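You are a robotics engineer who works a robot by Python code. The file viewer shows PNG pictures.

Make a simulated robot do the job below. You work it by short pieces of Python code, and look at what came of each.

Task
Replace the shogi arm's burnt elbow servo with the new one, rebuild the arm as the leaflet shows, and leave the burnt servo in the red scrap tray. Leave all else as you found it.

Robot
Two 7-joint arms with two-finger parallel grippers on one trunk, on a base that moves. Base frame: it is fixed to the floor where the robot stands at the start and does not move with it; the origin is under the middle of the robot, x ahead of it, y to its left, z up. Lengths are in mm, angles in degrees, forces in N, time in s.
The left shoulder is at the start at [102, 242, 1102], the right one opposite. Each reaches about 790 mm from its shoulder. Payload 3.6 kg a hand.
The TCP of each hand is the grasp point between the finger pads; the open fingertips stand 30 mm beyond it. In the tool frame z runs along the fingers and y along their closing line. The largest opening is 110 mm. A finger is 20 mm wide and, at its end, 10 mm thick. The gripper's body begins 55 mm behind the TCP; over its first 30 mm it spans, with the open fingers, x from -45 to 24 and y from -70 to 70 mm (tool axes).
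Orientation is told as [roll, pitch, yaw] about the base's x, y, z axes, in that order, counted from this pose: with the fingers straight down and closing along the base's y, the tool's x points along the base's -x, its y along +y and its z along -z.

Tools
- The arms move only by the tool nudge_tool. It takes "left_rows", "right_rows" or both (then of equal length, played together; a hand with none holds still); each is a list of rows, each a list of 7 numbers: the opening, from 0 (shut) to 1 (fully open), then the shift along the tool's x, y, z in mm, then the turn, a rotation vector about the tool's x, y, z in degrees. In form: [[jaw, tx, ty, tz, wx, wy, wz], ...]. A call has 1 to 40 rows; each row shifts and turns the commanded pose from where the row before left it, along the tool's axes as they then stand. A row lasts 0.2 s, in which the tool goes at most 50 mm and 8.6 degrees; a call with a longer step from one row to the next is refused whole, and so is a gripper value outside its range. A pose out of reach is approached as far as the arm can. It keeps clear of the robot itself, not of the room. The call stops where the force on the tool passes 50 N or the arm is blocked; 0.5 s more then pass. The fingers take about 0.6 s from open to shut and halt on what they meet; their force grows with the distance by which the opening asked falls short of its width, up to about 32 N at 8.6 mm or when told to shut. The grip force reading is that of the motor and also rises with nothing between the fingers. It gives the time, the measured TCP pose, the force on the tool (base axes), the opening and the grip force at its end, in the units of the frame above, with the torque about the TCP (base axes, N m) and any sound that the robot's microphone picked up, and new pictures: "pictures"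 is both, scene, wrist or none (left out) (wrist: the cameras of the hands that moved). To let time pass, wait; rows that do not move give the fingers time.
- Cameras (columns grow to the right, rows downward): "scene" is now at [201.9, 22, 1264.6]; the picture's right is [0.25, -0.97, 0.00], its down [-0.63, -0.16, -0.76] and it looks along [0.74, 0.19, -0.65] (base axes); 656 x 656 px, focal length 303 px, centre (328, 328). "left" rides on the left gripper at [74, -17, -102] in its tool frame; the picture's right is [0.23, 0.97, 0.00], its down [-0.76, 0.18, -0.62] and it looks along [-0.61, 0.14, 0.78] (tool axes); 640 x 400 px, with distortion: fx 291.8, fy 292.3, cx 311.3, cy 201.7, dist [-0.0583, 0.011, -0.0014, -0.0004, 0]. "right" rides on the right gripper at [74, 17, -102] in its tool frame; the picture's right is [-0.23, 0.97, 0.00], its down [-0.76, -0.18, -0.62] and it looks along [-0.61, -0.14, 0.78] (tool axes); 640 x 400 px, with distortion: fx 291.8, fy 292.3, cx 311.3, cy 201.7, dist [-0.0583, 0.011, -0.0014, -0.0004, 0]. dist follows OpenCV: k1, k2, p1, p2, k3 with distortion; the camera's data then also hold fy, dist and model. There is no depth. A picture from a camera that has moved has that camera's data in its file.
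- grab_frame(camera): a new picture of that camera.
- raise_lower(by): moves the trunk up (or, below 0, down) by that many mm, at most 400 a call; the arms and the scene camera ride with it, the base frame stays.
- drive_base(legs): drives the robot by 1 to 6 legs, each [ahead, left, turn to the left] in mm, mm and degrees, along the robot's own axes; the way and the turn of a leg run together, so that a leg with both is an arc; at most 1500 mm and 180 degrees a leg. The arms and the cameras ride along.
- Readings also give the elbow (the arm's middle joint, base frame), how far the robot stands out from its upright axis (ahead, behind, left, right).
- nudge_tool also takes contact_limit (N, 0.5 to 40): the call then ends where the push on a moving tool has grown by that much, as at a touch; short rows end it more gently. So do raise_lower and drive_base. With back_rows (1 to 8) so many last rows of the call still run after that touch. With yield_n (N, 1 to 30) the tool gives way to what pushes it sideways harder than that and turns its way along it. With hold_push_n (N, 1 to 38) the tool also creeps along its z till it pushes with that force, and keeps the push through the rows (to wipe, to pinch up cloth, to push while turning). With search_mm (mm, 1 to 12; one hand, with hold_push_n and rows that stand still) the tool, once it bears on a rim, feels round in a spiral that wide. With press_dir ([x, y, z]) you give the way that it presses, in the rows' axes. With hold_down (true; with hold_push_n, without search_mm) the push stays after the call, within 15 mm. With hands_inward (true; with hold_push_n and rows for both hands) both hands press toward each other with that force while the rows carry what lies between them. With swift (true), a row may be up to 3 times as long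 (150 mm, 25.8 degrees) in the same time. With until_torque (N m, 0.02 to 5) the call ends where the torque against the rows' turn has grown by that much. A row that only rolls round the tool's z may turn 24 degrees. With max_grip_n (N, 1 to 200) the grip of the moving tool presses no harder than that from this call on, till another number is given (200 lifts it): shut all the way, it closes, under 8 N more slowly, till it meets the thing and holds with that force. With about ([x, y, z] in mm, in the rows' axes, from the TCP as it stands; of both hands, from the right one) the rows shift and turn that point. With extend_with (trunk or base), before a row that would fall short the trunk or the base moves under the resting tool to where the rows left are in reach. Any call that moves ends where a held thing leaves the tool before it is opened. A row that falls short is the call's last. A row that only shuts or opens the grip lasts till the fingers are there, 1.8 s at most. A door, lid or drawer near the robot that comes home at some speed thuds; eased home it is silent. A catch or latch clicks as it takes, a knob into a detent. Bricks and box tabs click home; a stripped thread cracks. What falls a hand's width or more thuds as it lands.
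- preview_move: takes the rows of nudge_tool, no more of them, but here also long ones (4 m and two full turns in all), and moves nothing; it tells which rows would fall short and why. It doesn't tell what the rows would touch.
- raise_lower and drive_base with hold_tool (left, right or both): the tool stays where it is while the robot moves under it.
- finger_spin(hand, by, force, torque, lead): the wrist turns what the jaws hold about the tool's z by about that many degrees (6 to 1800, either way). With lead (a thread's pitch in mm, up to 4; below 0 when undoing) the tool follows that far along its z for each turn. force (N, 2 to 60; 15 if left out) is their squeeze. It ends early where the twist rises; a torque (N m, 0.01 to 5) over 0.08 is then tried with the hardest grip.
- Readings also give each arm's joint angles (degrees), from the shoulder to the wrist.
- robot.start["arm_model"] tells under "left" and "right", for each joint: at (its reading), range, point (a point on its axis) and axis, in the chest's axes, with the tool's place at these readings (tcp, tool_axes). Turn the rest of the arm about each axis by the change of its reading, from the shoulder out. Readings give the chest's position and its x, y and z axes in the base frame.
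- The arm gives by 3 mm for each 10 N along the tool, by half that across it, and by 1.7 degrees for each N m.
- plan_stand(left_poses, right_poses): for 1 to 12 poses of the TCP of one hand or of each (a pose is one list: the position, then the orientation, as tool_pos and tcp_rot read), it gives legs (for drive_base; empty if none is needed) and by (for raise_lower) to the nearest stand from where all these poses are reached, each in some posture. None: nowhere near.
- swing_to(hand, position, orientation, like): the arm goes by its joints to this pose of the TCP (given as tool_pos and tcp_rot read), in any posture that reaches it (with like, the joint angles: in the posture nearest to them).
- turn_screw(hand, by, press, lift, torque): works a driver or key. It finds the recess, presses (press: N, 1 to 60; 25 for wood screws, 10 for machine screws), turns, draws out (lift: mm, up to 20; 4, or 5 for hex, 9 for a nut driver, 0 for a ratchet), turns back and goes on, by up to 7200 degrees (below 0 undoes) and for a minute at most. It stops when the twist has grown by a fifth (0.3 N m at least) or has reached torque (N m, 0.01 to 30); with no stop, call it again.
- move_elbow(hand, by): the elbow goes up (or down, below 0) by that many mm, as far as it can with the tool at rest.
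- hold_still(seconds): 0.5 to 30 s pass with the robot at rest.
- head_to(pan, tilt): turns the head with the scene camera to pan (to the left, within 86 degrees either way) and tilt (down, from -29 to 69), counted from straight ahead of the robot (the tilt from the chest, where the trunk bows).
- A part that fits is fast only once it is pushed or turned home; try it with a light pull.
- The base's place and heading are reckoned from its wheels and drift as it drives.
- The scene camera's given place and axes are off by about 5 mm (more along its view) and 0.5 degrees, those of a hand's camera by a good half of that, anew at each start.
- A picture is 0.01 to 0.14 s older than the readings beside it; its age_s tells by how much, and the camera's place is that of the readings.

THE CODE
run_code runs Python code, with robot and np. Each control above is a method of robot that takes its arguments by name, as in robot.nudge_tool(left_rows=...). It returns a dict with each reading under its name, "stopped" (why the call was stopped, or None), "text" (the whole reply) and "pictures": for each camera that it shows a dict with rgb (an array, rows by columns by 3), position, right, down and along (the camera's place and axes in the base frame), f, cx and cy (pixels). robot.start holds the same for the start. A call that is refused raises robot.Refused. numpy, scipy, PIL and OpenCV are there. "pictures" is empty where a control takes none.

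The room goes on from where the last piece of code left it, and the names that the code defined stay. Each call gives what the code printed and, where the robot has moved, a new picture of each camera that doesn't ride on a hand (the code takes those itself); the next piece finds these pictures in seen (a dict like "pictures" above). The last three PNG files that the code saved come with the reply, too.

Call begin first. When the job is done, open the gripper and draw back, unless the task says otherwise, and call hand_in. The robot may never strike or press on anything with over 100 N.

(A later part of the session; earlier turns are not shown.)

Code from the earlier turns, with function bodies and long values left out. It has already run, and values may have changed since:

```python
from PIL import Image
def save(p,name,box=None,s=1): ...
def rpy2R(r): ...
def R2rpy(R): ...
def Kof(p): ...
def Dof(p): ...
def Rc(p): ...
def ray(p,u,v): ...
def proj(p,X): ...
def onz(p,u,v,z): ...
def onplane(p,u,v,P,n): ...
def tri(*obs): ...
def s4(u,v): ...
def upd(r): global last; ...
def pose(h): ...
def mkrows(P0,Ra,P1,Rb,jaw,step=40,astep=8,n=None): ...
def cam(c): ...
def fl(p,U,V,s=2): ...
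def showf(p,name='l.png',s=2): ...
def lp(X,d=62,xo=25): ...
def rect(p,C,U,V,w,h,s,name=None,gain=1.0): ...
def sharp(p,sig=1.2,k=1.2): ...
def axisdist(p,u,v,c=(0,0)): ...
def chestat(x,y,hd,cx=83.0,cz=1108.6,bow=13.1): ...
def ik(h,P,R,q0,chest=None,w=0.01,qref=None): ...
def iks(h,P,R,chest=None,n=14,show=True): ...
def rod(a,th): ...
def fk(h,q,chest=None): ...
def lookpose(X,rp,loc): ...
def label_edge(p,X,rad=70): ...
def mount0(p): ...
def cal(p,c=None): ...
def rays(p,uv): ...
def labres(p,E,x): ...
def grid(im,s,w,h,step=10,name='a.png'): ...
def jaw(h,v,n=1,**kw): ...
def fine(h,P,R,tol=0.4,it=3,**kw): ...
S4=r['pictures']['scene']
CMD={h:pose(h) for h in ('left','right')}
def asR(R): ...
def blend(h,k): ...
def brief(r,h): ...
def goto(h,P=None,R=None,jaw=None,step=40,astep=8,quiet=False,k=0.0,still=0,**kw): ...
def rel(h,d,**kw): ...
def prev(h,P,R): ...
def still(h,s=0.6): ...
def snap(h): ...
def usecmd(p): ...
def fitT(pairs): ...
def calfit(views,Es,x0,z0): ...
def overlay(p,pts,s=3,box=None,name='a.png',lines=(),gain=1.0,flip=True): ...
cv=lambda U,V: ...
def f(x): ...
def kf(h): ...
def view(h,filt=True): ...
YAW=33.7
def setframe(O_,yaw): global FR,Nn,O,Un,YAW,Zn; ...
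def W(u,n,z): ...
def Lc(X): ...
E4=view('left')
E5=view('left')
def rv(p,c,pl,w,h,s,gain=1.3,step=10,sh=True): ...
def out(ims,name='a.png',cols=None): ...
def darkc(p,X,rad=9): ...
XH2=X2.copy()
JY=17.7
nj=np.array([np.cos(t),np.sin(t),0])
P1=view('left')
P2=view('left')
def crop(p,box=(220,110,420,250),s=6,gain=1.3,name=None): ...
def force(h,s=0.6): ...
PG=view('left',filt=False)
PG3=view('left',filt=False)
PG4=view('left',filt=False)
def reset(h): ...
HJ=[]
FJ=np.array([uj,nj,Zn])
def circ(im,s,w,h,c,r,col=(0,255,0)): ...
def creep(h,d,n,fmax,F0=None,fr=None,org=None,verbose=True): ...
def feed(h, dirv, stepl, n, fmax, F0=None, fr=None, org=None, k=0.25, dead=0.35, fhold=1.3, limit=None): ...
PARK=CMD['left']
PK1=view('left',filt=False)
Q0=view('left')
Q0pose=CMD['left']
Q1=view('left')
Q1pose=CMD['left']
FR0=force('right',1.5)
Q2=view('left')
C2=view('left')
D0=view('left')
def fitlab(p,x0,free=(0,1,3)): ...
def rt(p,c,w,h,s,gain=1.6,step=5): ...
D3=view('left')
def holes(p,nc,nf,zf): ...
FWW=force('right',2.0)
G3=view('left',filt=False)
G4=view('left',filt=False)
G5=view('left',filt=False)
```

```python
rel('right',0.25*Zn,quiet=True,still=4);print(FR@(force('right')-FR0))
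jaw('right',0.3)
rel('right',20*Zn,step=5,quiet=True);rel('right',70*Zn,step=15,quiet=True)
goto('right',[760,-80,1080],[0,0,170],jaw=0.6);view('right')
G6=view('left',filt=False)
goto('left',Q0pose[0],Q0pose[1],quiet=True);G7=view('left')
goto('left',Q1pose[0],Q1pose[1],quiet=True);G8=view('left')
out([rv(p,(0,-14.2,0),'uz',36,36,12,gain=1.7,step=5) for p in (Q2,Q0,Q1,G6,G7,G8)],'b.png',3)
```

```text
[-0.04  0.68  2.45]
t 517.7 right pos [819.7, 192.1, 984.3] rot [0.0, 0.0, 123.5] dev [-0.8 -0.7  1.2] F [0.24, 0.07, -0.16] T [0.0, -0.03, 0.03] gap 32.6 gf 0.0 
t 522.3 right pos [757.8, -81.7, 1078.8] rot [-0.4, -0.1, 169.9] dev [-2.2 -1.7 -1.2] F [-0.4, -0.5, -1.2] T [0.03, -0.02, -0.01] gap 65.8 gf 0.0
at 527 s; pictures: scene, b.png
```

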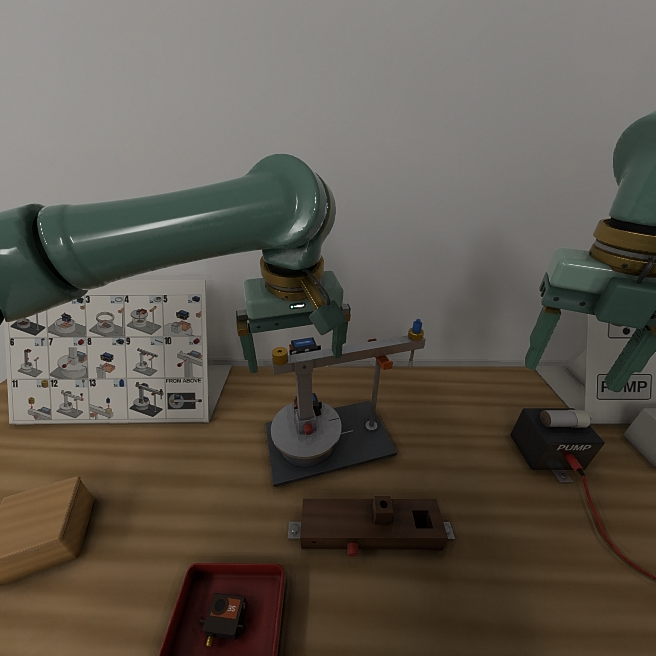

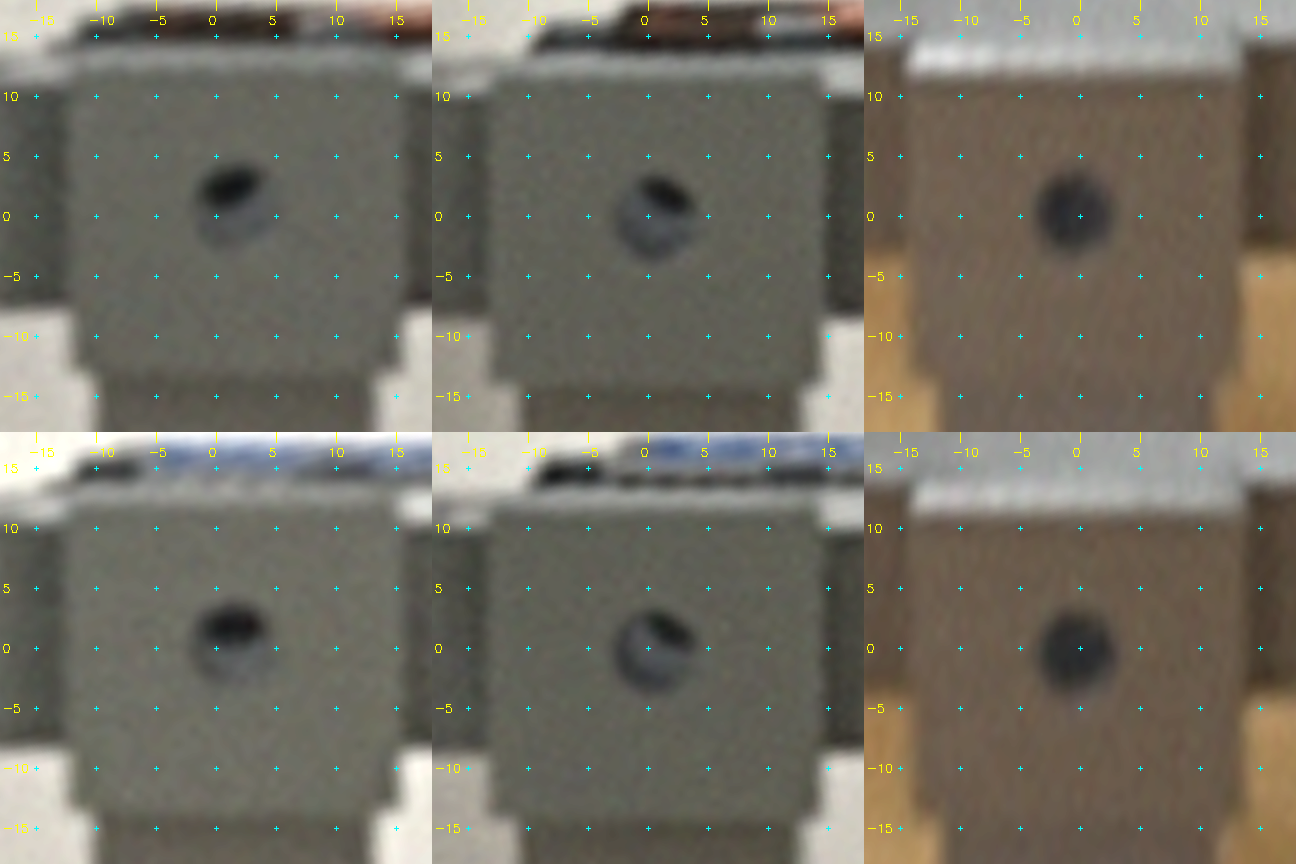

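```python
goto('left',W(-10,-100,60),[0,0,YAW],jaw=0.3,quiet=True);view('left')
goto('left',[615,140,960],[0,0,JY],quiet=True);view('left')
goto('left',PARK[0]+[0,0,40],PARK[1],step=25,quiet=True);view('left')
goto('left',PARK[0],PARK[1],step=8);PK3=view('left')
def rp_(p,xo=0.7,gain=1.8): 
    P,R=p['tcp'];return circ(grid(rect(sharp(p),P+R@np.array([xo,0,22.1]),-R[:,1],-R[:,2],30,50,12,gain=gain),12,30,50,5,None),12,30,50,(0,0),7)
out([rp_(p) for p in (P2,PK1,PK3)])
```

```text
t 534.8 left pos [619.3, 122.9, 804.2] rot [0.1, -0.3, 17.8] dev [ 0.2 -0.8  0.4] F [0.4, 0.8, -0.1] T [-0.02, -0.03, 0.0] gap 32.8 gf 0.0
at 535 s; pictures: scene, a.png
```

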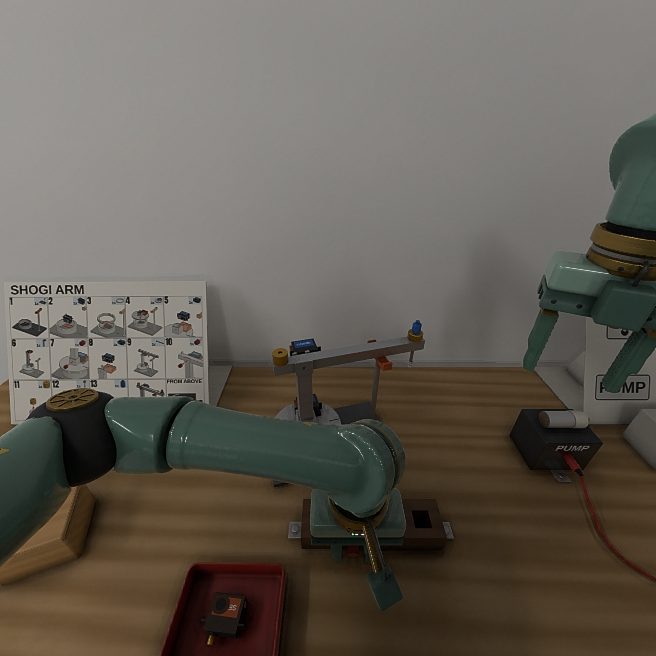

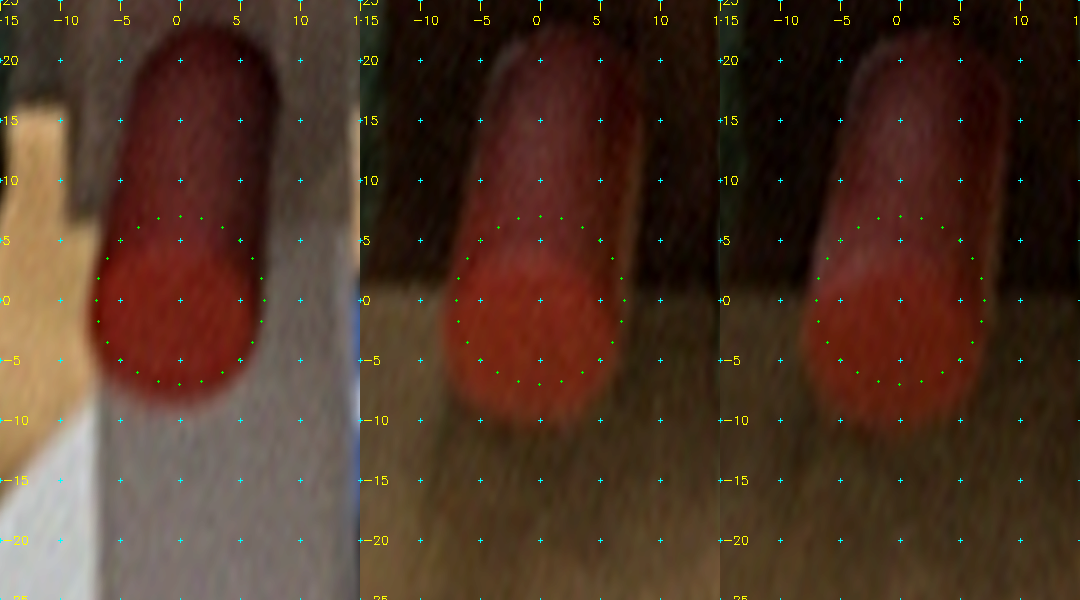

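```python
FL0=force('left',1.0)
jaw('left',0.0,max_grip_n=22);still('left',1.0)
ok=creep('left',-2.0*nj,3,3,F0=FL0,fr=FJ,org=XH2)
if ok: ok=creep('left',-5.0*nj,4,3,F0=FL0,fr=FJ,org=XH2)
if ok:
    goto('left',HJ[2]['tcp'][0],HJ[2]['tcp'][1],step=15,quiet=True);PK4=view('left')
    out([rp_(HJ[2],-26.5),rp_(PK4,-26.5),rp_(HJ[2]),rp_(PK4)])
```

```text
t 537.6 left pos [618.9, 122.4, 804.4] rot [0.2, -0.2, 17.9] dev [-0.2 -1.3  0.6] F [0.02, 0.12, 0.02] T [-0.01, 0.01, 0.01] gap 13.7 gf 20.0 
t 538.6 left pos [620.0, 123.3, 804.3] rot [0.2, 0.0, 17.9] dev [ 0.9 -0.4  0.5] F [0.28, 0.14, 0.11] T [-0.03, 0.01, -0.01] gap 13.7 gf 19.5 
1 cmd [ -0.1 -14.3  20.4] meas [  1.4 -15.   19.9] F [ 0.1 -0.3  0.2] T [-0.01  0.03 -0.02] gap 13.7 
2 cmd [ -0.1 -16.3  20.4] meas [  0.2 -13.8  20.9] F [0.4 0.1 0. ] T [-0.01 -0.03  0.03] gap 13.7 
3 cmd [ -0.1 -18.3  20.4] meas [ -0.  -18.2  21. ] F [ 0.1  0.1 -0. ] T [-0.03 -0.   -0.01] gap 13.7 
1 cmd [ -0.1 -23.3  20.4] meas [ -0.1 -22.3  21.1] F [-0.2 -0.6  0.1] T [-0.02  0.03 -0.01] gap 13.7 
2 cmd [ -0.1 -28.3  20.4] meas [ -0.2 -26.3  18.7] F [ 0.2 -0.4 -0. ] T [-0.02 -0.02  0.01] gap 13.7 
3 cmd [ -0.1 -33.3  20.4] meas [ -0.6 -31.8  20.4] F [ 0.3 -0.2  0.2] T [-0.01  0.    0.  ] gap 13.7 
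4 cmd [ -0.1 -38.3  20.4] meas [ -0.3 -37.4  18.9] F [ 0.1 -0.3 -0.2] T [-0.01  0.    0.  ] gap 13.7
at 548 s; pictures: scene, a.png
```

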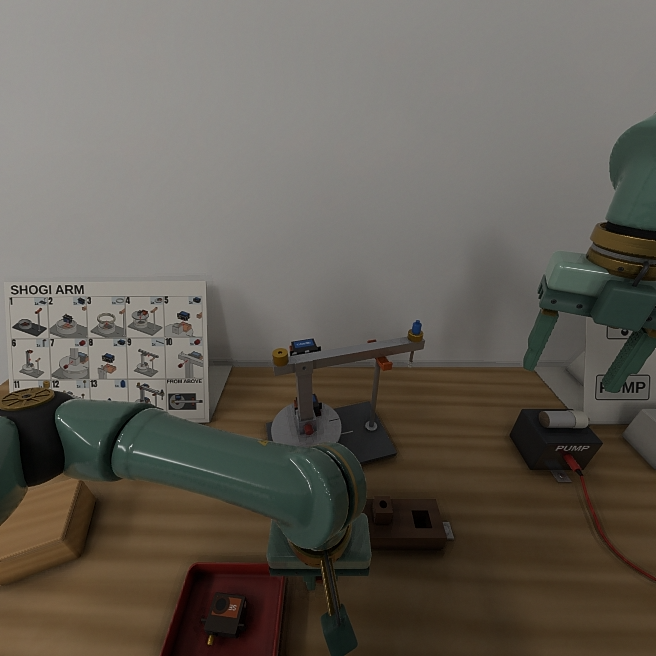

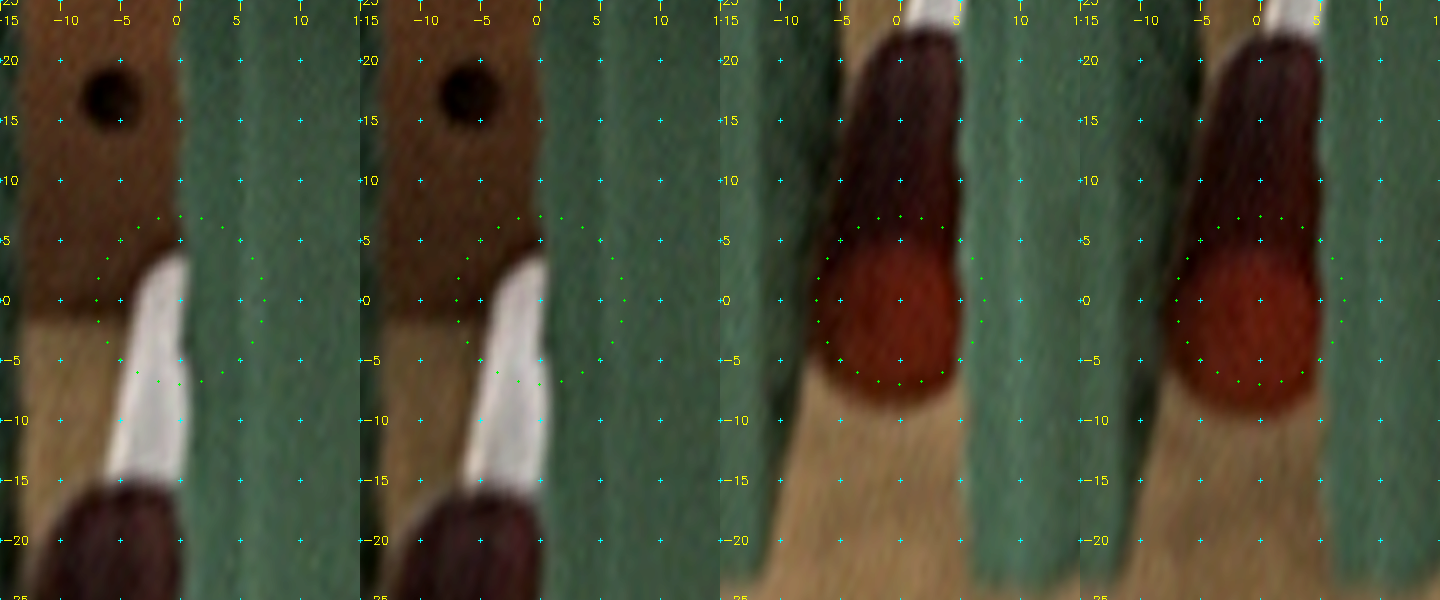

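```python
goto('left',[600,170,980],[0,0,YAW],quiet=True);view('left')
goto('left',W(-45,-59.2,25),[0,0,YAW],step=25,quiet=True);G9=view('left')
print(Lc(onplane(*darkc(G9,W(0,-14.2,0),6),W(0,-14.2,0),Nn)))
goto('left',W(-0.3,-52.7,22.1),[0,0,YAW],step=10);G10=view('left')
out([rv(p,(0,-14.2,0),'uz',40,50,11,gain=1.7,step=5) for p in (G9,PG4,G10)],'a.png')
```

```text
[ -0.07 -14.2    0.84]
t 553.6 left pos [735.8, 224.8, 994.6] rot [0.1, -0.1, 33.1] dev [ 1.5 -1.6  1. ] F [0.5, 0.0, 0.7] T [0.0, 0.01, -0.02] gap 13.7 gf 19.4
at 554 s; pictures: scene, a.png
```

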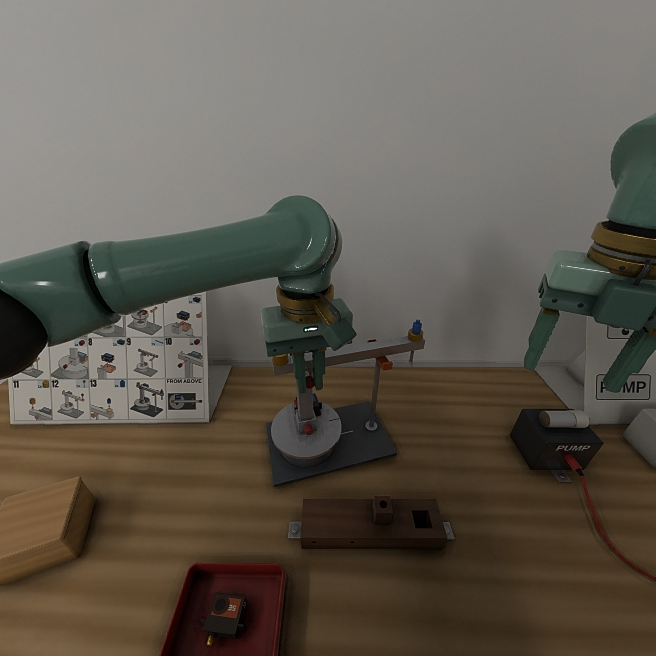

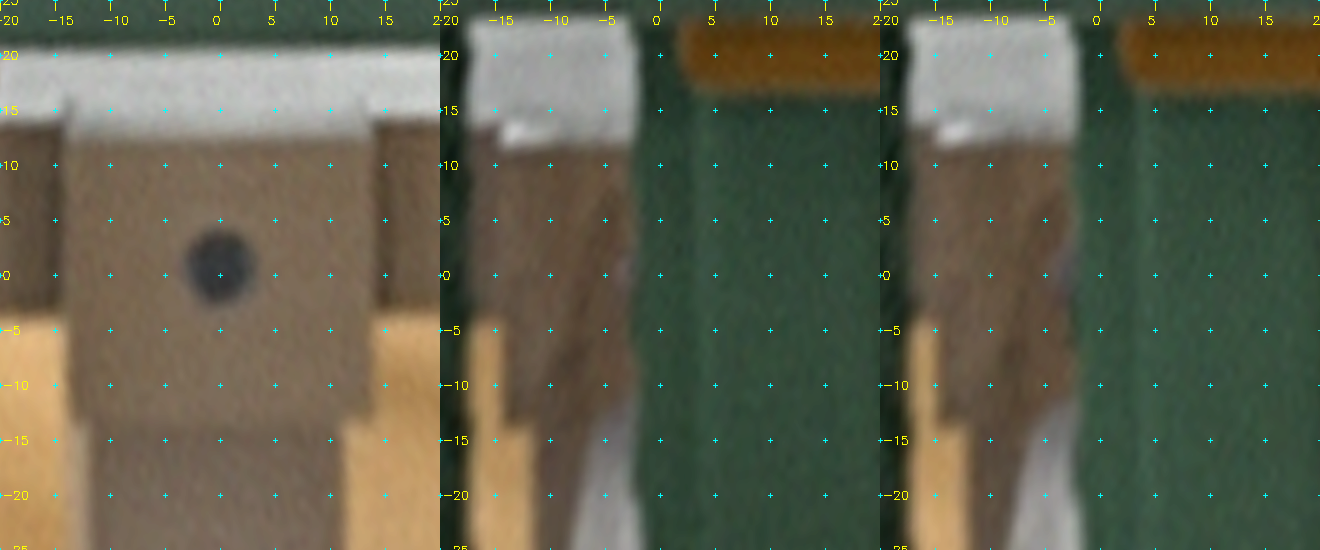

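```python
goto('left',W(-0.4,-43,21.8),[0,0,YAW],step=3,quiet=True,still=3)
FP0=force('left',2.0);print(FP0)
ok=feed('left',Nn,0.8,16,1.5,F0=FP0,dead=0.45,fhold=0.7,limit=10)
G11=view('left',filt=False);out([crop(p,(250,110,390,250),5,1.6) for p in (PG3,G11)])
```

```text
[ 0.06  0.3  -0.12]
1 cmd [ -0.4 -42.2  21.8] meas [ -0.9 -43.3  21.4] F [ 0.2 -0.4  0.3] T [ 0.03 -0.02  0.  ] 
2 cmd [ -0.4 -41.4  21.8] meas [ -1.  -41.   21.6] F [ 0.1 -0.4 -0.1] T [-0.03  0.01 -0.03] 
3 cmd [ -0.4 -40.6  21.8] meas [ -0.3 -40.2  21.8] F [ 0.4 -0.4  0.1] T [-0.01 -0.02  0.01] 
4 cmd [ -0.4 -39.8  21.8] meas [  0.1 -38.8  19.7] F [ 0.  -0.2 -0.2] T [-0.    0.05  0.02] 
5 cmd [ -0.4 -39.   21.8] meas [  0.4 -38.2  19.8] F [ 0.7 -0.2  0.1] T [-0.04 -0.02  0.01] 
6 cmd [ -0.2 -38.2  21.8] meas [ -0.1 -40.1  21.5] F [ 0.3 -0.2  0.4] T [-0.02 -0.05  0.01] 
7 cmd [ -0.2 -37.4  21.8] meas [  0.5 -37.2  22.1] F [ 0.1 -0.3 -0.5] T [-0.01 -0.03  0.01] 
8 cmd [ -0.2 -36.6  21.7] meas [  1.7 -35.7  21.7] F [-0.3 -0.2 -0.2] T [0.03 0.01 0.  ] 
9 cmd [ -0.2 -35.8  21.7] meas [  0.  -35.4  22.4] F [ 0.3 -0.2  0. ] T [-0.01 -0.01  0.02] 
10 cmd [ -0.2 -35.   21.7] meas [  1.4 -35.2  21. ] F [ 0.5 -0.1  0.4] T [ 0.05 -0.02 -0.01] 
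11 cmd [ -0.1 -34.2  21.8] meas [  0.1 -33.2  22.4] F [ 0.6 -0.4  0.3] T [ 0.02 -0.04 -0.05] 
12 cmd [  0.1 -33.4  21.9] meas [  0.5 -32.4  21.7] F [ 0.2 -0.1 -0.2] T [-0.01 -0.    0.01] 
13 cmd [  0.1 -33.   21.9] meas [  0.5 -32.4  21.7] F [ 0.4 -0.4 -0.1] T [-0.   -0.02  0.  ]
at 576 s; pictures: scene, a.png
```

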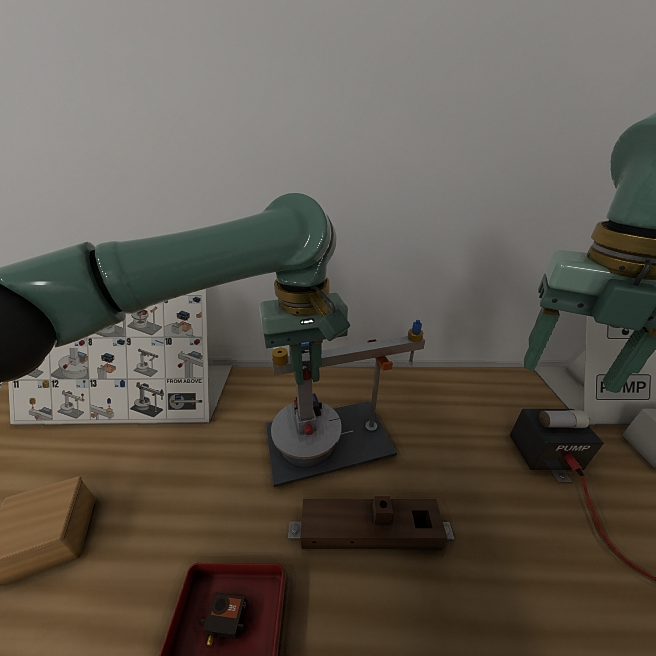

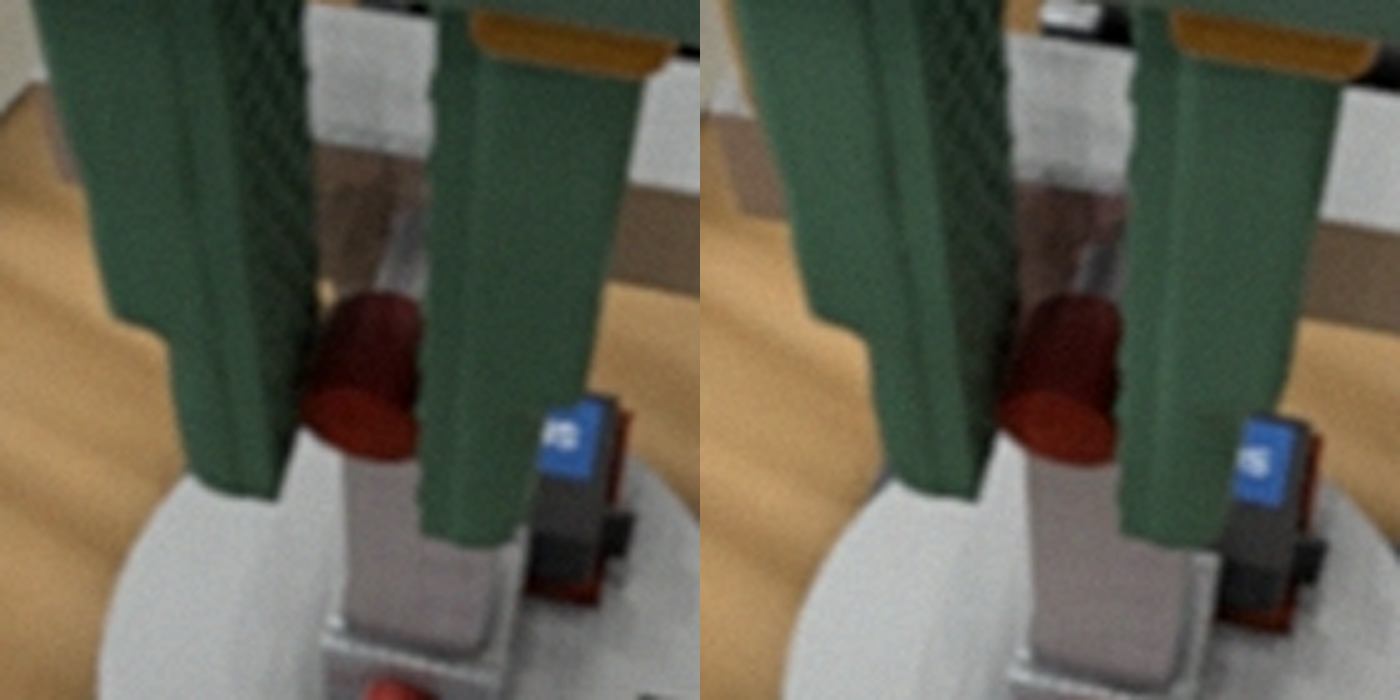

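```python
FP1=FP0-0.2*Nn+0.15*Un
ok=feed('left',Nn,0.7,14,1.5,F0=FP1,dead=0.6,fhold=0.8,limit=7.7)
G12=view('left',filt=False);out([crop(p,(240,100,400,250),4,1.6) for p in (PG,G12)])
out([rv(p,(0,0,10),'un',50,70,10,gain=1.6,step=5) for p in (PG,G12)],'b.png')
```

```text
1 cmd [  0.1 -32.3  21.9] meas [  1.1 -32.7  20.9] F [-0.3  0.  -0.9] T [ 0.01 -0.01  0.01] 
2 cmd [ -0.  -31.6  21.7] meas [ -0.8 -31.3  22.6] F [0.2 0.  0.3] T [-0.03 -0.01 -0.01] 
3 cmd [ -0.  -30.9  21.7] meas [ -0.5 -30.9  22.3] F [-0.2 -0.   0.9] T [ 0.02  0.02 -0.01] 
4 cmd [ -0.1 -30.2  21.9] meas [ -0.3 -30.3  20.3] F [-0.2  0.1  0. ] T [ 0.04  0.04 -0.01] 
5 cmd [ -0.1 -29.5  21.9] meas [ -0.7 -29.1  21.7] F [-0.  -0.2  0.7] T [ 0.02 -0.   -0.03] 
6 cmd [ -0.1 -28.8  22.1] meas [ -0.7 -29.   21.7] F [ 0.2 -0.3  1. ] T [-0.01  0.01  0.  ] 
7 cmd [ -0.  -28.1  22.3] meas [  0.4 -28.6  21.4] F [ 0.  -0.2  0.1] T [-0.01 -0.02  0.02] 
8 cmd [ -0.  -27.4  22.3] meas [ -0.3 -26.1  21.2] F [ 0.2 -0.1 -0.5] T [ 0.01 -0.01 -0.02] 
9 cmd [ -0.  -26.7  22.3] meas [  0.6 -26.9  22.4] F [-0.1 -0.1 -0.8] T [-0.02 -0.03 -0.04] 
10 cmd [ -0.  -26.   22.1] meas [ -0.4 -25.9  22.7] F [-0.  -0.2 -0.7] T [-0.04  0.04  0.  ] 
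11 cmd [ -0.  -25.3  21.9] meas [  0.9 -26.1  21.7] F [-0.2 -0.1 -0.2] T [-0.04 -0.   -0.01]
at 591 s; pictures: scene, a.png, b.png
```

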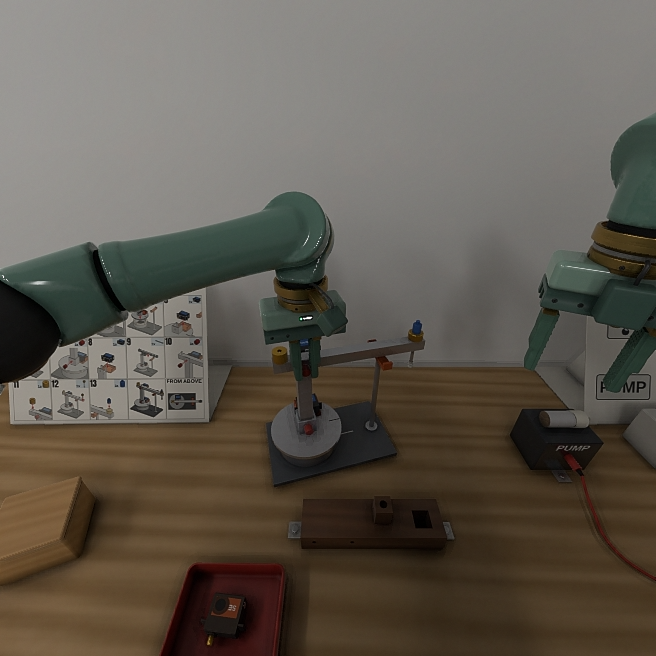

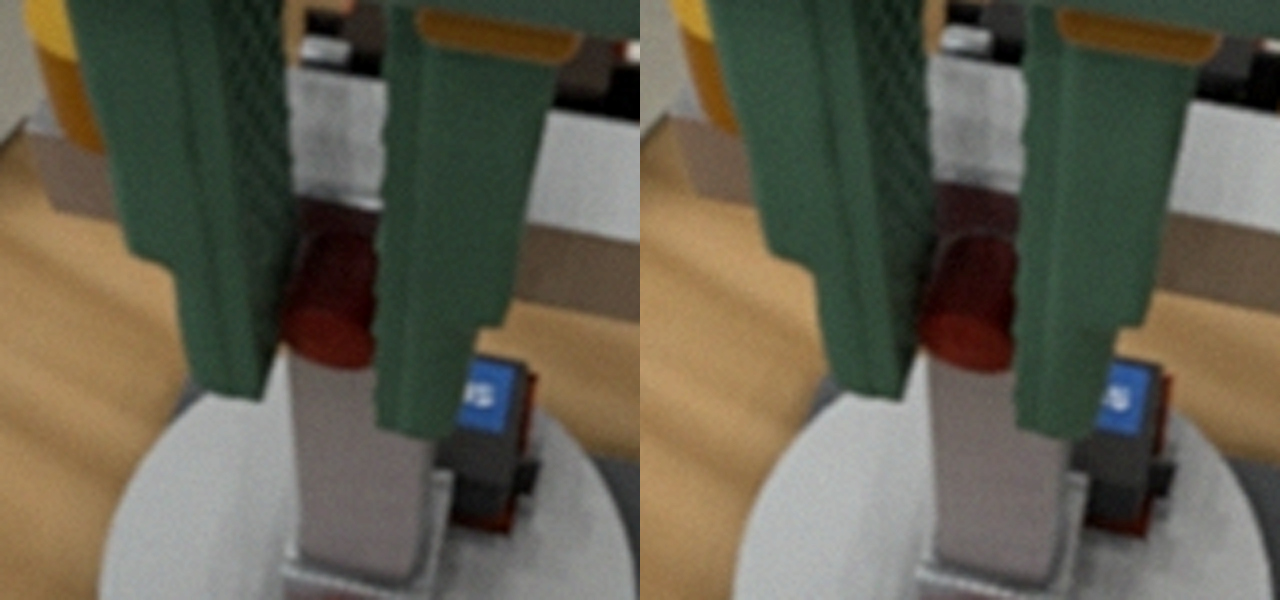

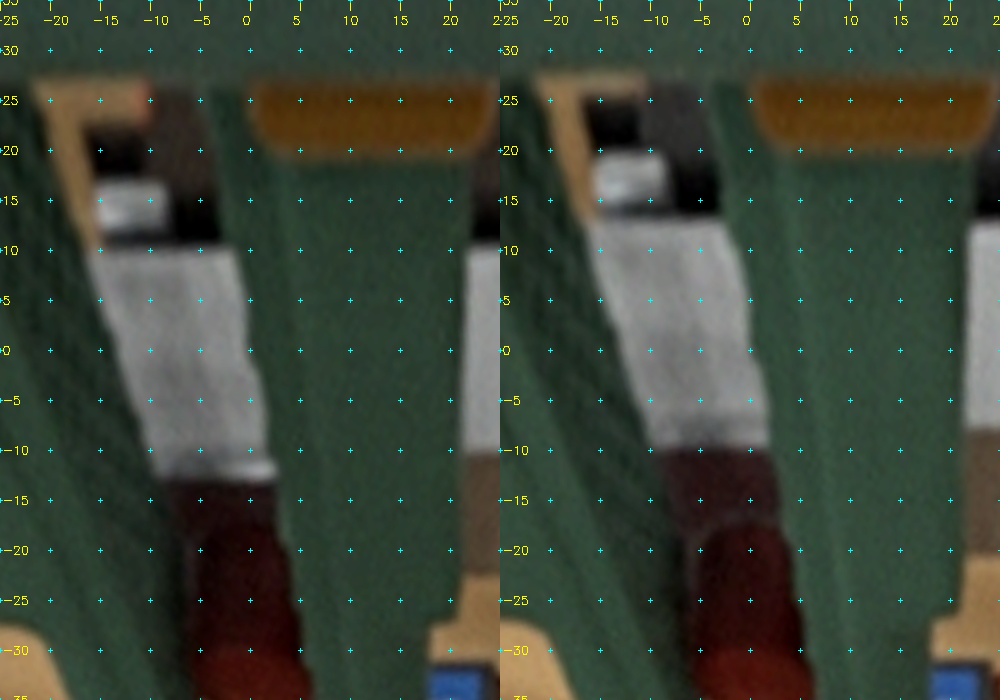

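```python
seq=[]
for i in range(7):
    rel('left',0.5*Nn,quiet=True,still=3);F=FR@(force('left',1.2)-FP1)
    seq.append(view('left',filt=False));print(Lc(CMD['left'][0]),F)
    if F[1]<-0.7:break
out([rv(p,(-5,-5,10),'un',20,64,8,gain=1.9,step=5) for p in [PG,G12]+seq],'b.png')
```

```text
[ -0.04 -24.8   21.91] [ 0.14  0.02 -0.3 ]
[ -0.04 -24.3   21.91] [ 0.04 -0.03 -0.14]
[ -0.04 -23.8   21.91] [ 0.1  -0.24 -0.05]
[ -0.04 -23.3   21.91] [ 0.03 -0.38  1.33]
[ -0.04 -22.8   21.91] [ 0.05 -0.23 -0.03]
[ -0.04 -22.3   21.91] [ 0.62 -0.95  1.51]
at 608 s; pictures: scene, b.png
```

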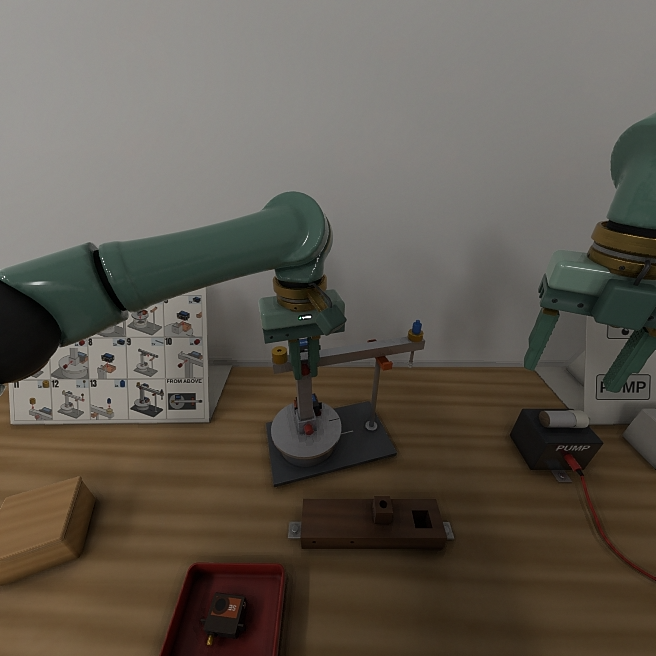

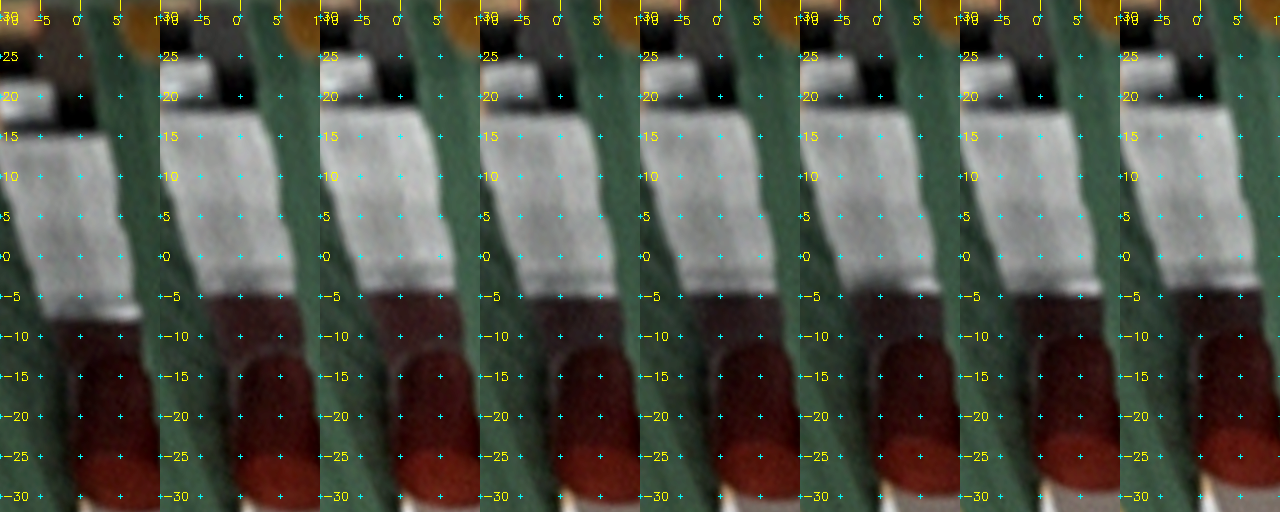

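```python
seq2=[]
rel('left',0.25*Zn+0.1*Un,quiet=True,still=3);print(FR@(force('left',1.2)-FP1))
for i in range(3):
    rel('left',0.35*Nn,quiet=True,still=3);F=FR@(force('left',1.5)-FP1)
    seq2.append(view('left',filt=False));print(Lc(CMD['left'][0]),F)
    if F[1]<-0.9:break
out([rv(p,(-5,-5,10),'un',20,64,11,gain=1.9,step=5) for p in [PG,seq[-1]]+seq2],'b.png')
```

```text
[ 0.59 -0.77  1.56]
[  0.06 -21.95  22.16] [ 0.21 -0.9   1.52]
[  0.06 -21.6   22.16] [ 0.03 -1.47 -0.58]
at 616 s; pictures: scene, b.png
```

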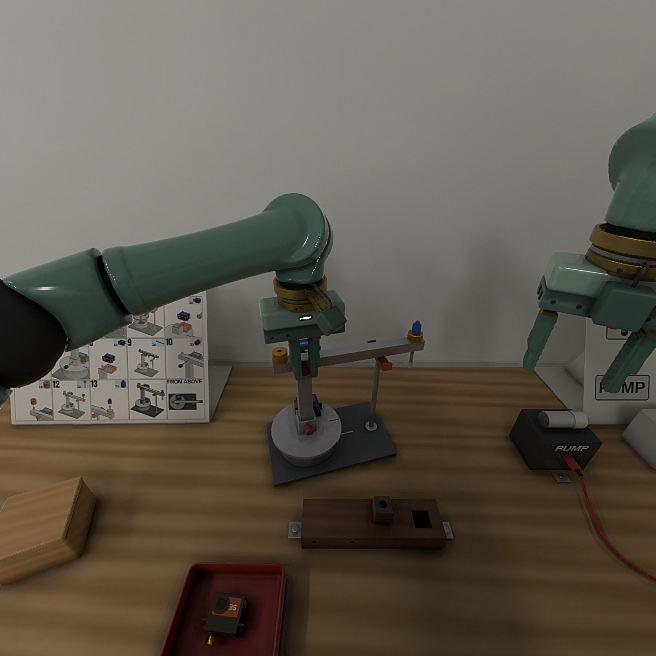

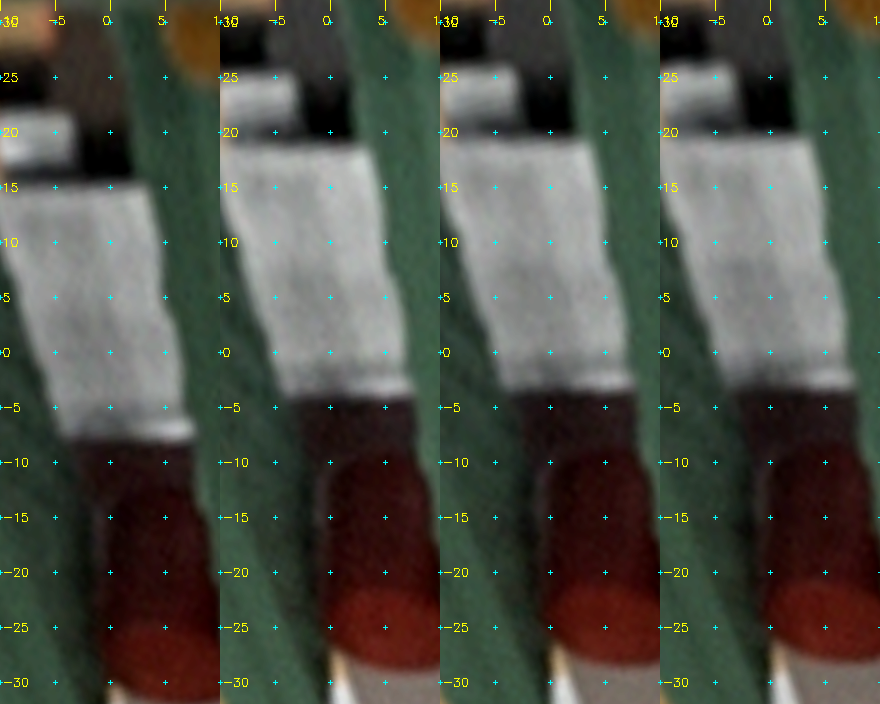

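```python
rel('left',-0.6*Nn,quiet=True,still=3);print(FR@(force('left',1.0)-FP1))
jaw('left',0.32)
rel('left',-4*Nn,quiet=True)
goto('left',W(0,-26,55),[0,0,YAW],step=8,quiet=True);Z0=view('left')
goto('left',W(0,-10,80),[0,0,YAW],jaw=1.0,quiet=True)
goto('left',E4['tcp'][0],E4['tcp'][1],quiet=True);Z1=view('left')
goto('left',W(-40,15,80),[0,-30,YAW-90],quiet=True)
goto('left',E5['tcp'][0],E5['tcp'][1],quiet=True);Z2=view('left')
out([rv(p,(0,10,11.5),'un',100,100,6.5,step=10) for p in (E4,Z1)],'a.png')
out([rv(p,(0,5,-40),'nz',110,150,6,gain=1.6,step=10) for p in (E5,Z2)],'b.png')
```

```text
[-0.18 -1.08 -0.34]
t 618.1 left pos [759.7, 244.3, 993.3] rot [-0.1, 0.0, 33.1] dev [-0.3  1.5 -0.4] F [-0.93, -0.21, -0.43] T [0.0, 0.0, -0.02] gap 35.7 gf 0.0
at 628 s; pictures: scene, a.png, b.png
```

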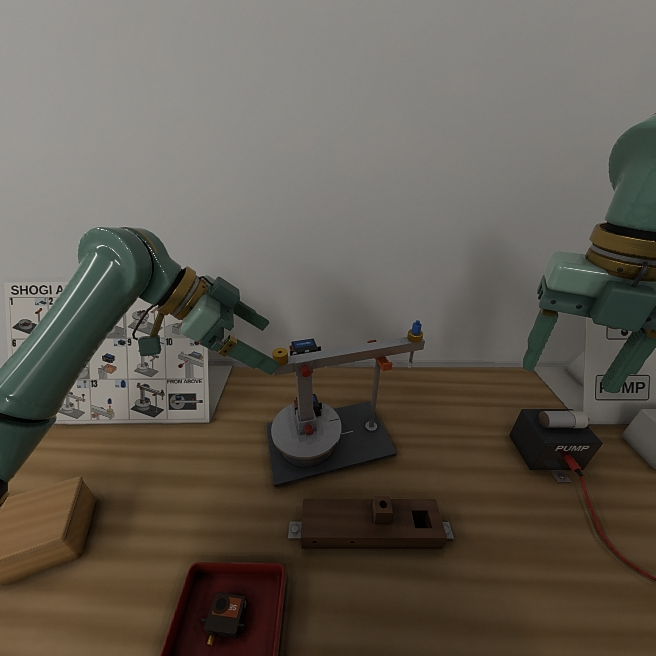

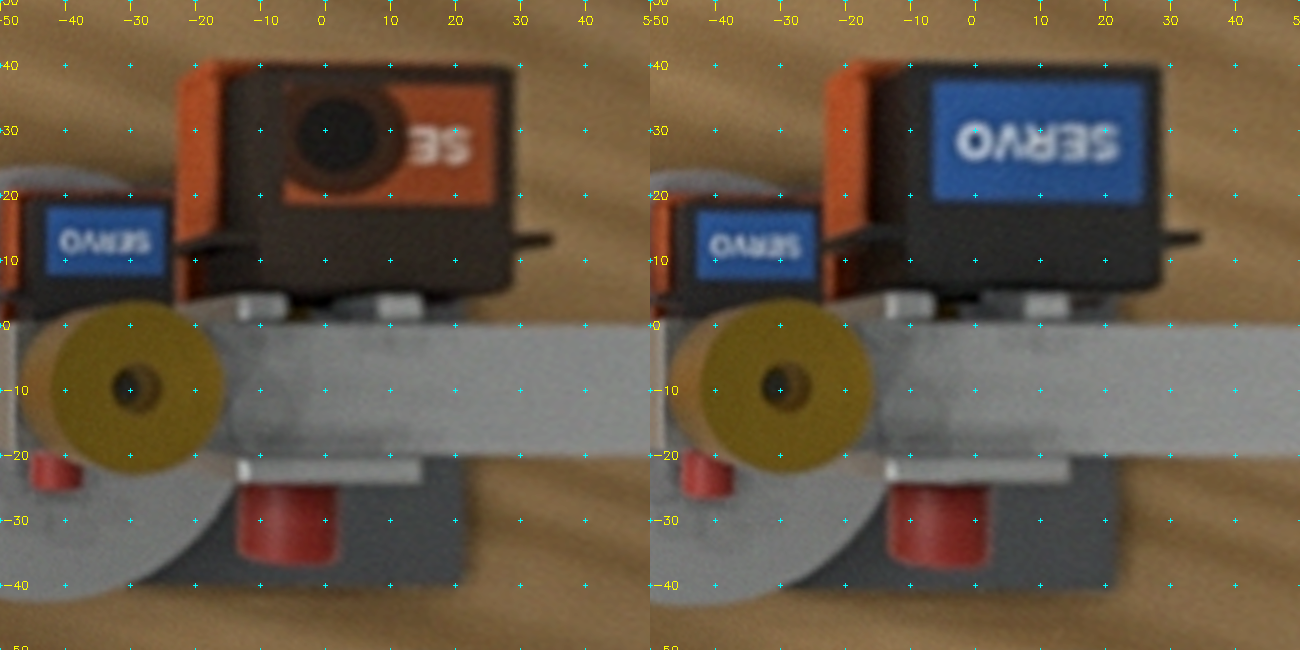

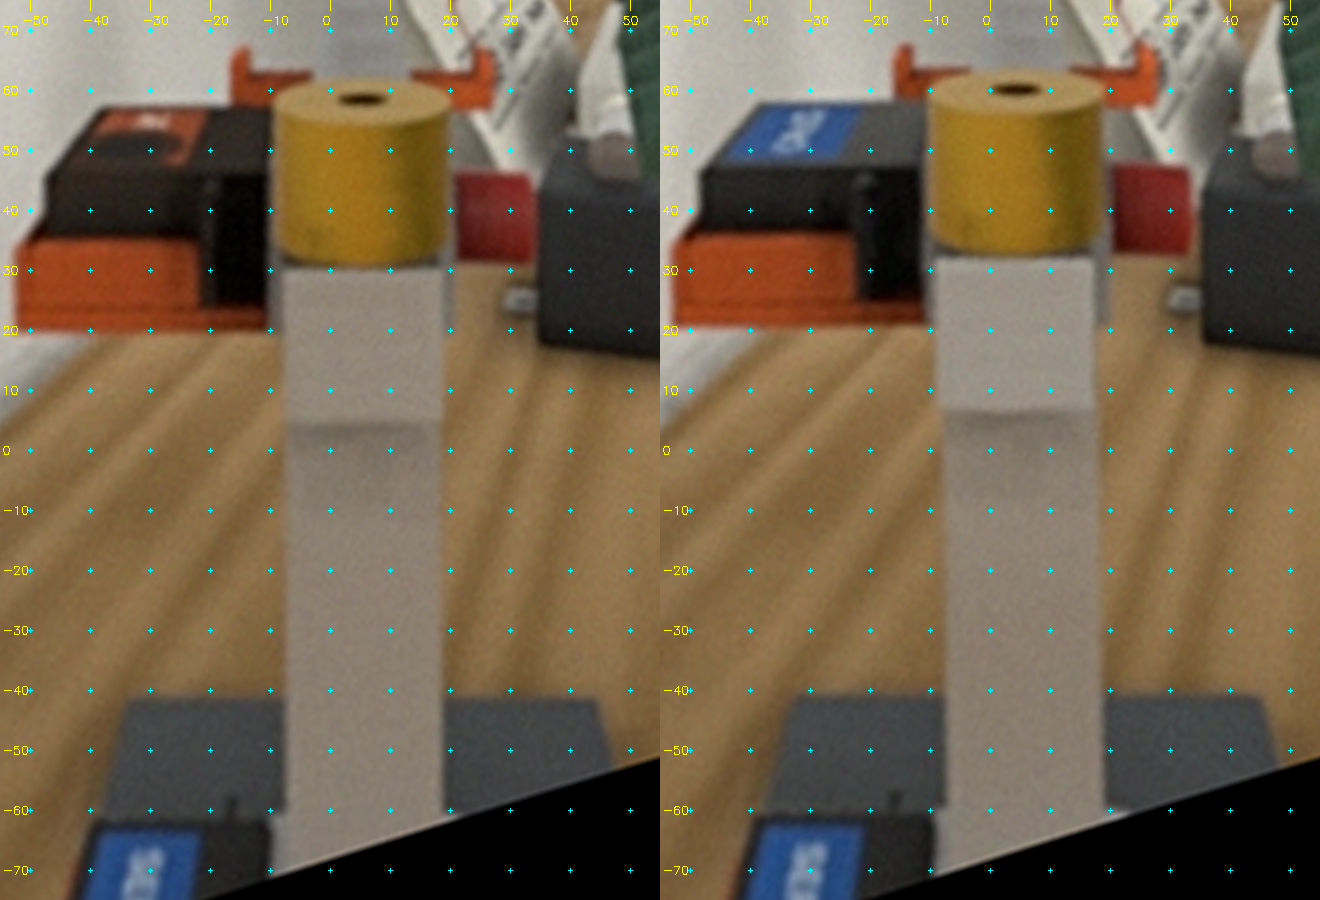

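```python
out([rv(p,(0,0,-133),'un',70,90,4,gain=1.7,step=10) for p in (E4,C2,D0,D3,Z1)],'a.png')
goto('left',W(-90,-60,40),[0,-25,YAW-90],quiet=True)
prev('left',W(-85,-10,-65),[0,-15,YAW-90])
out([rv(p,(0,-15,-133),'un',60,70,7,gain=1.7,step=10) for p in (P1,Z0)],'b.png')
```

```text
every row is in reach
at 629 s; pictures: scene, a.png, b.png
```

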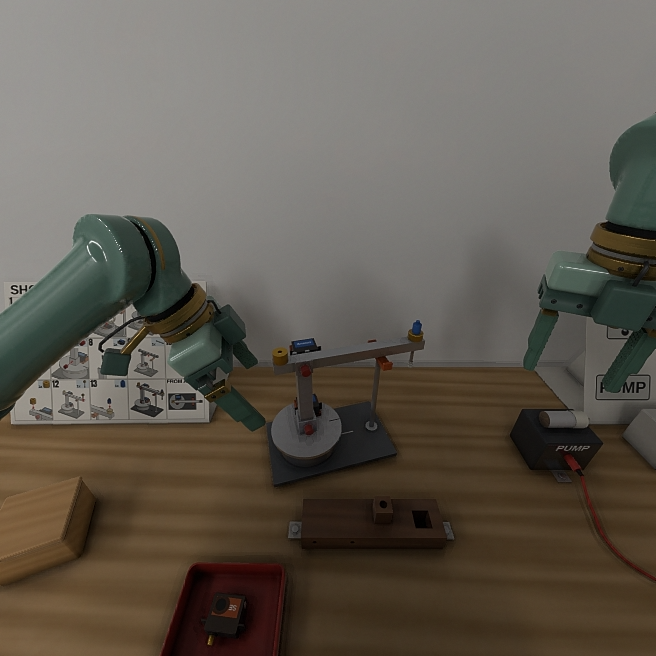

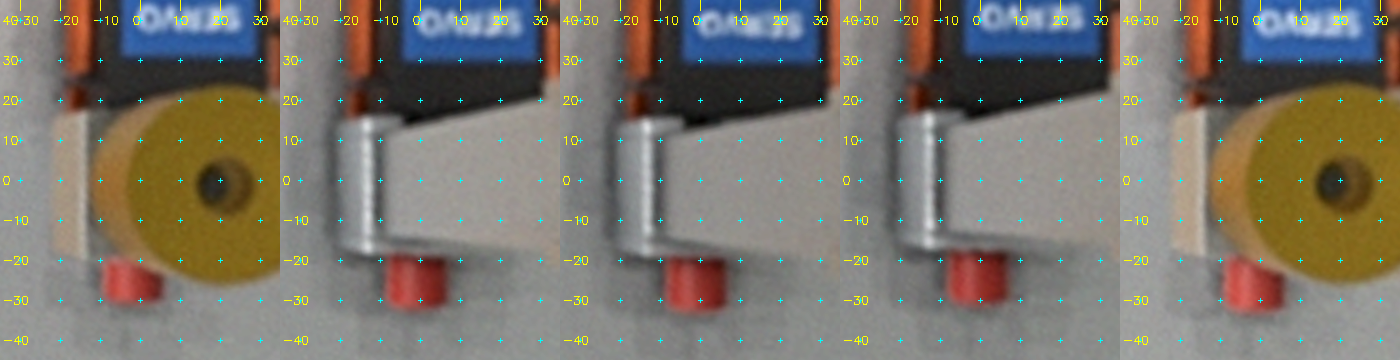

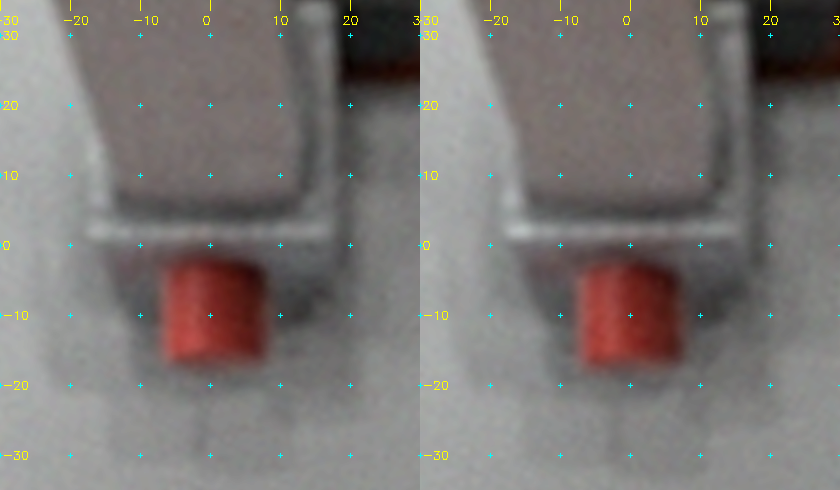

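```python
goto('left',W(-40,-110,70),[0,-25,YAW-30],quiet=True)
goto('left',W(90,-125,40),[0,-40,YAW],quiet=True);Z3=view('left');showf(Z3,'b.png')
goto('left',[600,300,1060],[0,-15,15],jaw=1.0,quiet=True)
goto('left',[540,520,1080],[0,-15,10],jaw=1.0)
goto('right',[640,-230,1100],[0,0,-150],jaw=1.0)
upd(robot.hold_still(seconds=3));SF=cam('scene')
a=np.array(Image.fromarray(S4['rgb']).crop((240,300,460,560)).resize((660,780),Image.LANCZOS));b=np.array(Image.fromarray(SF['rgb']).crop((240,300,460,560)).resize((660,780),Image.LANCZOS))
Image.fromarray(np.clip(np.hstack([a,b])*1.4,0,255).astype('u1')).save('a.png')
r=upd(robot.head_to(pan=3,tilt=45));print(r['text'])
```

```text
t 636.3 left pos [539.8, 519.2, 1078.7] rot [-0.2, -14.9, 10.5] dev [-0.2 -0.8 -1.3] F [0.2, 0.2, -0.1] T [-0.02, 0.02, 0.02] gap 110.0 gf 0.1 
t 637.9 right pos [636.9, -230.1, 1101.2] rot [0.0, 0.4, -149.9] dev [-3.1 -0.1  1.2] F [-0.3, 0.3, 0.5] T [0.01, 0.02, 0.0] gap 109.9 gf 0.0 
t: 642.0
left_tool_pos: [539.9, 518.8, 1078.9]
left_tcp_rot: [-0.1, -14.8, 9.9]
left_force: [0.3, 0.0, 0.3]
left_torque: [0.0, -0.03, 0.0]
left_finger_gap: 110.0
left_grip_force: 0.0
left_joint angles: [113.2, 78.9, -67.8, 118.9, 147.3, -132.2, 84.9]
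left_elbow: [254.5, 614.3, 1127.4]
right_tool_pos: [637.0, -230.1, 1101.3]
right_tcp_rot: [0.0, 0.1, -150.0]
right_force: [0.4, 0.0, -0.6]
right_torque: [0.0, 0.02, 0.0]
right_finger_gap: 109.9
right_grip_force: 0.1
right_joint angles: [152.3, 81.9, -100.8, 125.0, -128.2, 156.3, -33.2]
right_elbow: [502.8, -448.6, 1149.9]
trunk travel left (down, up): [-218.0, 545.0]
robot x, y, heading: [216.8, 39.3, 14.6]
stands out: [464.0, 291.0, 611.0, 614.0]
chest position: [295.9, 63.7, 1104.7]
chest axes: [[0.9408, 0.2483, -0.2308], [-0.2552, 0.9669, 0.0], [0.2231, 0.0589, 0.973]]
head pan, tilt: [3.0, 45.0]
at 642 s; pictures: scene, b.png, a.png
```

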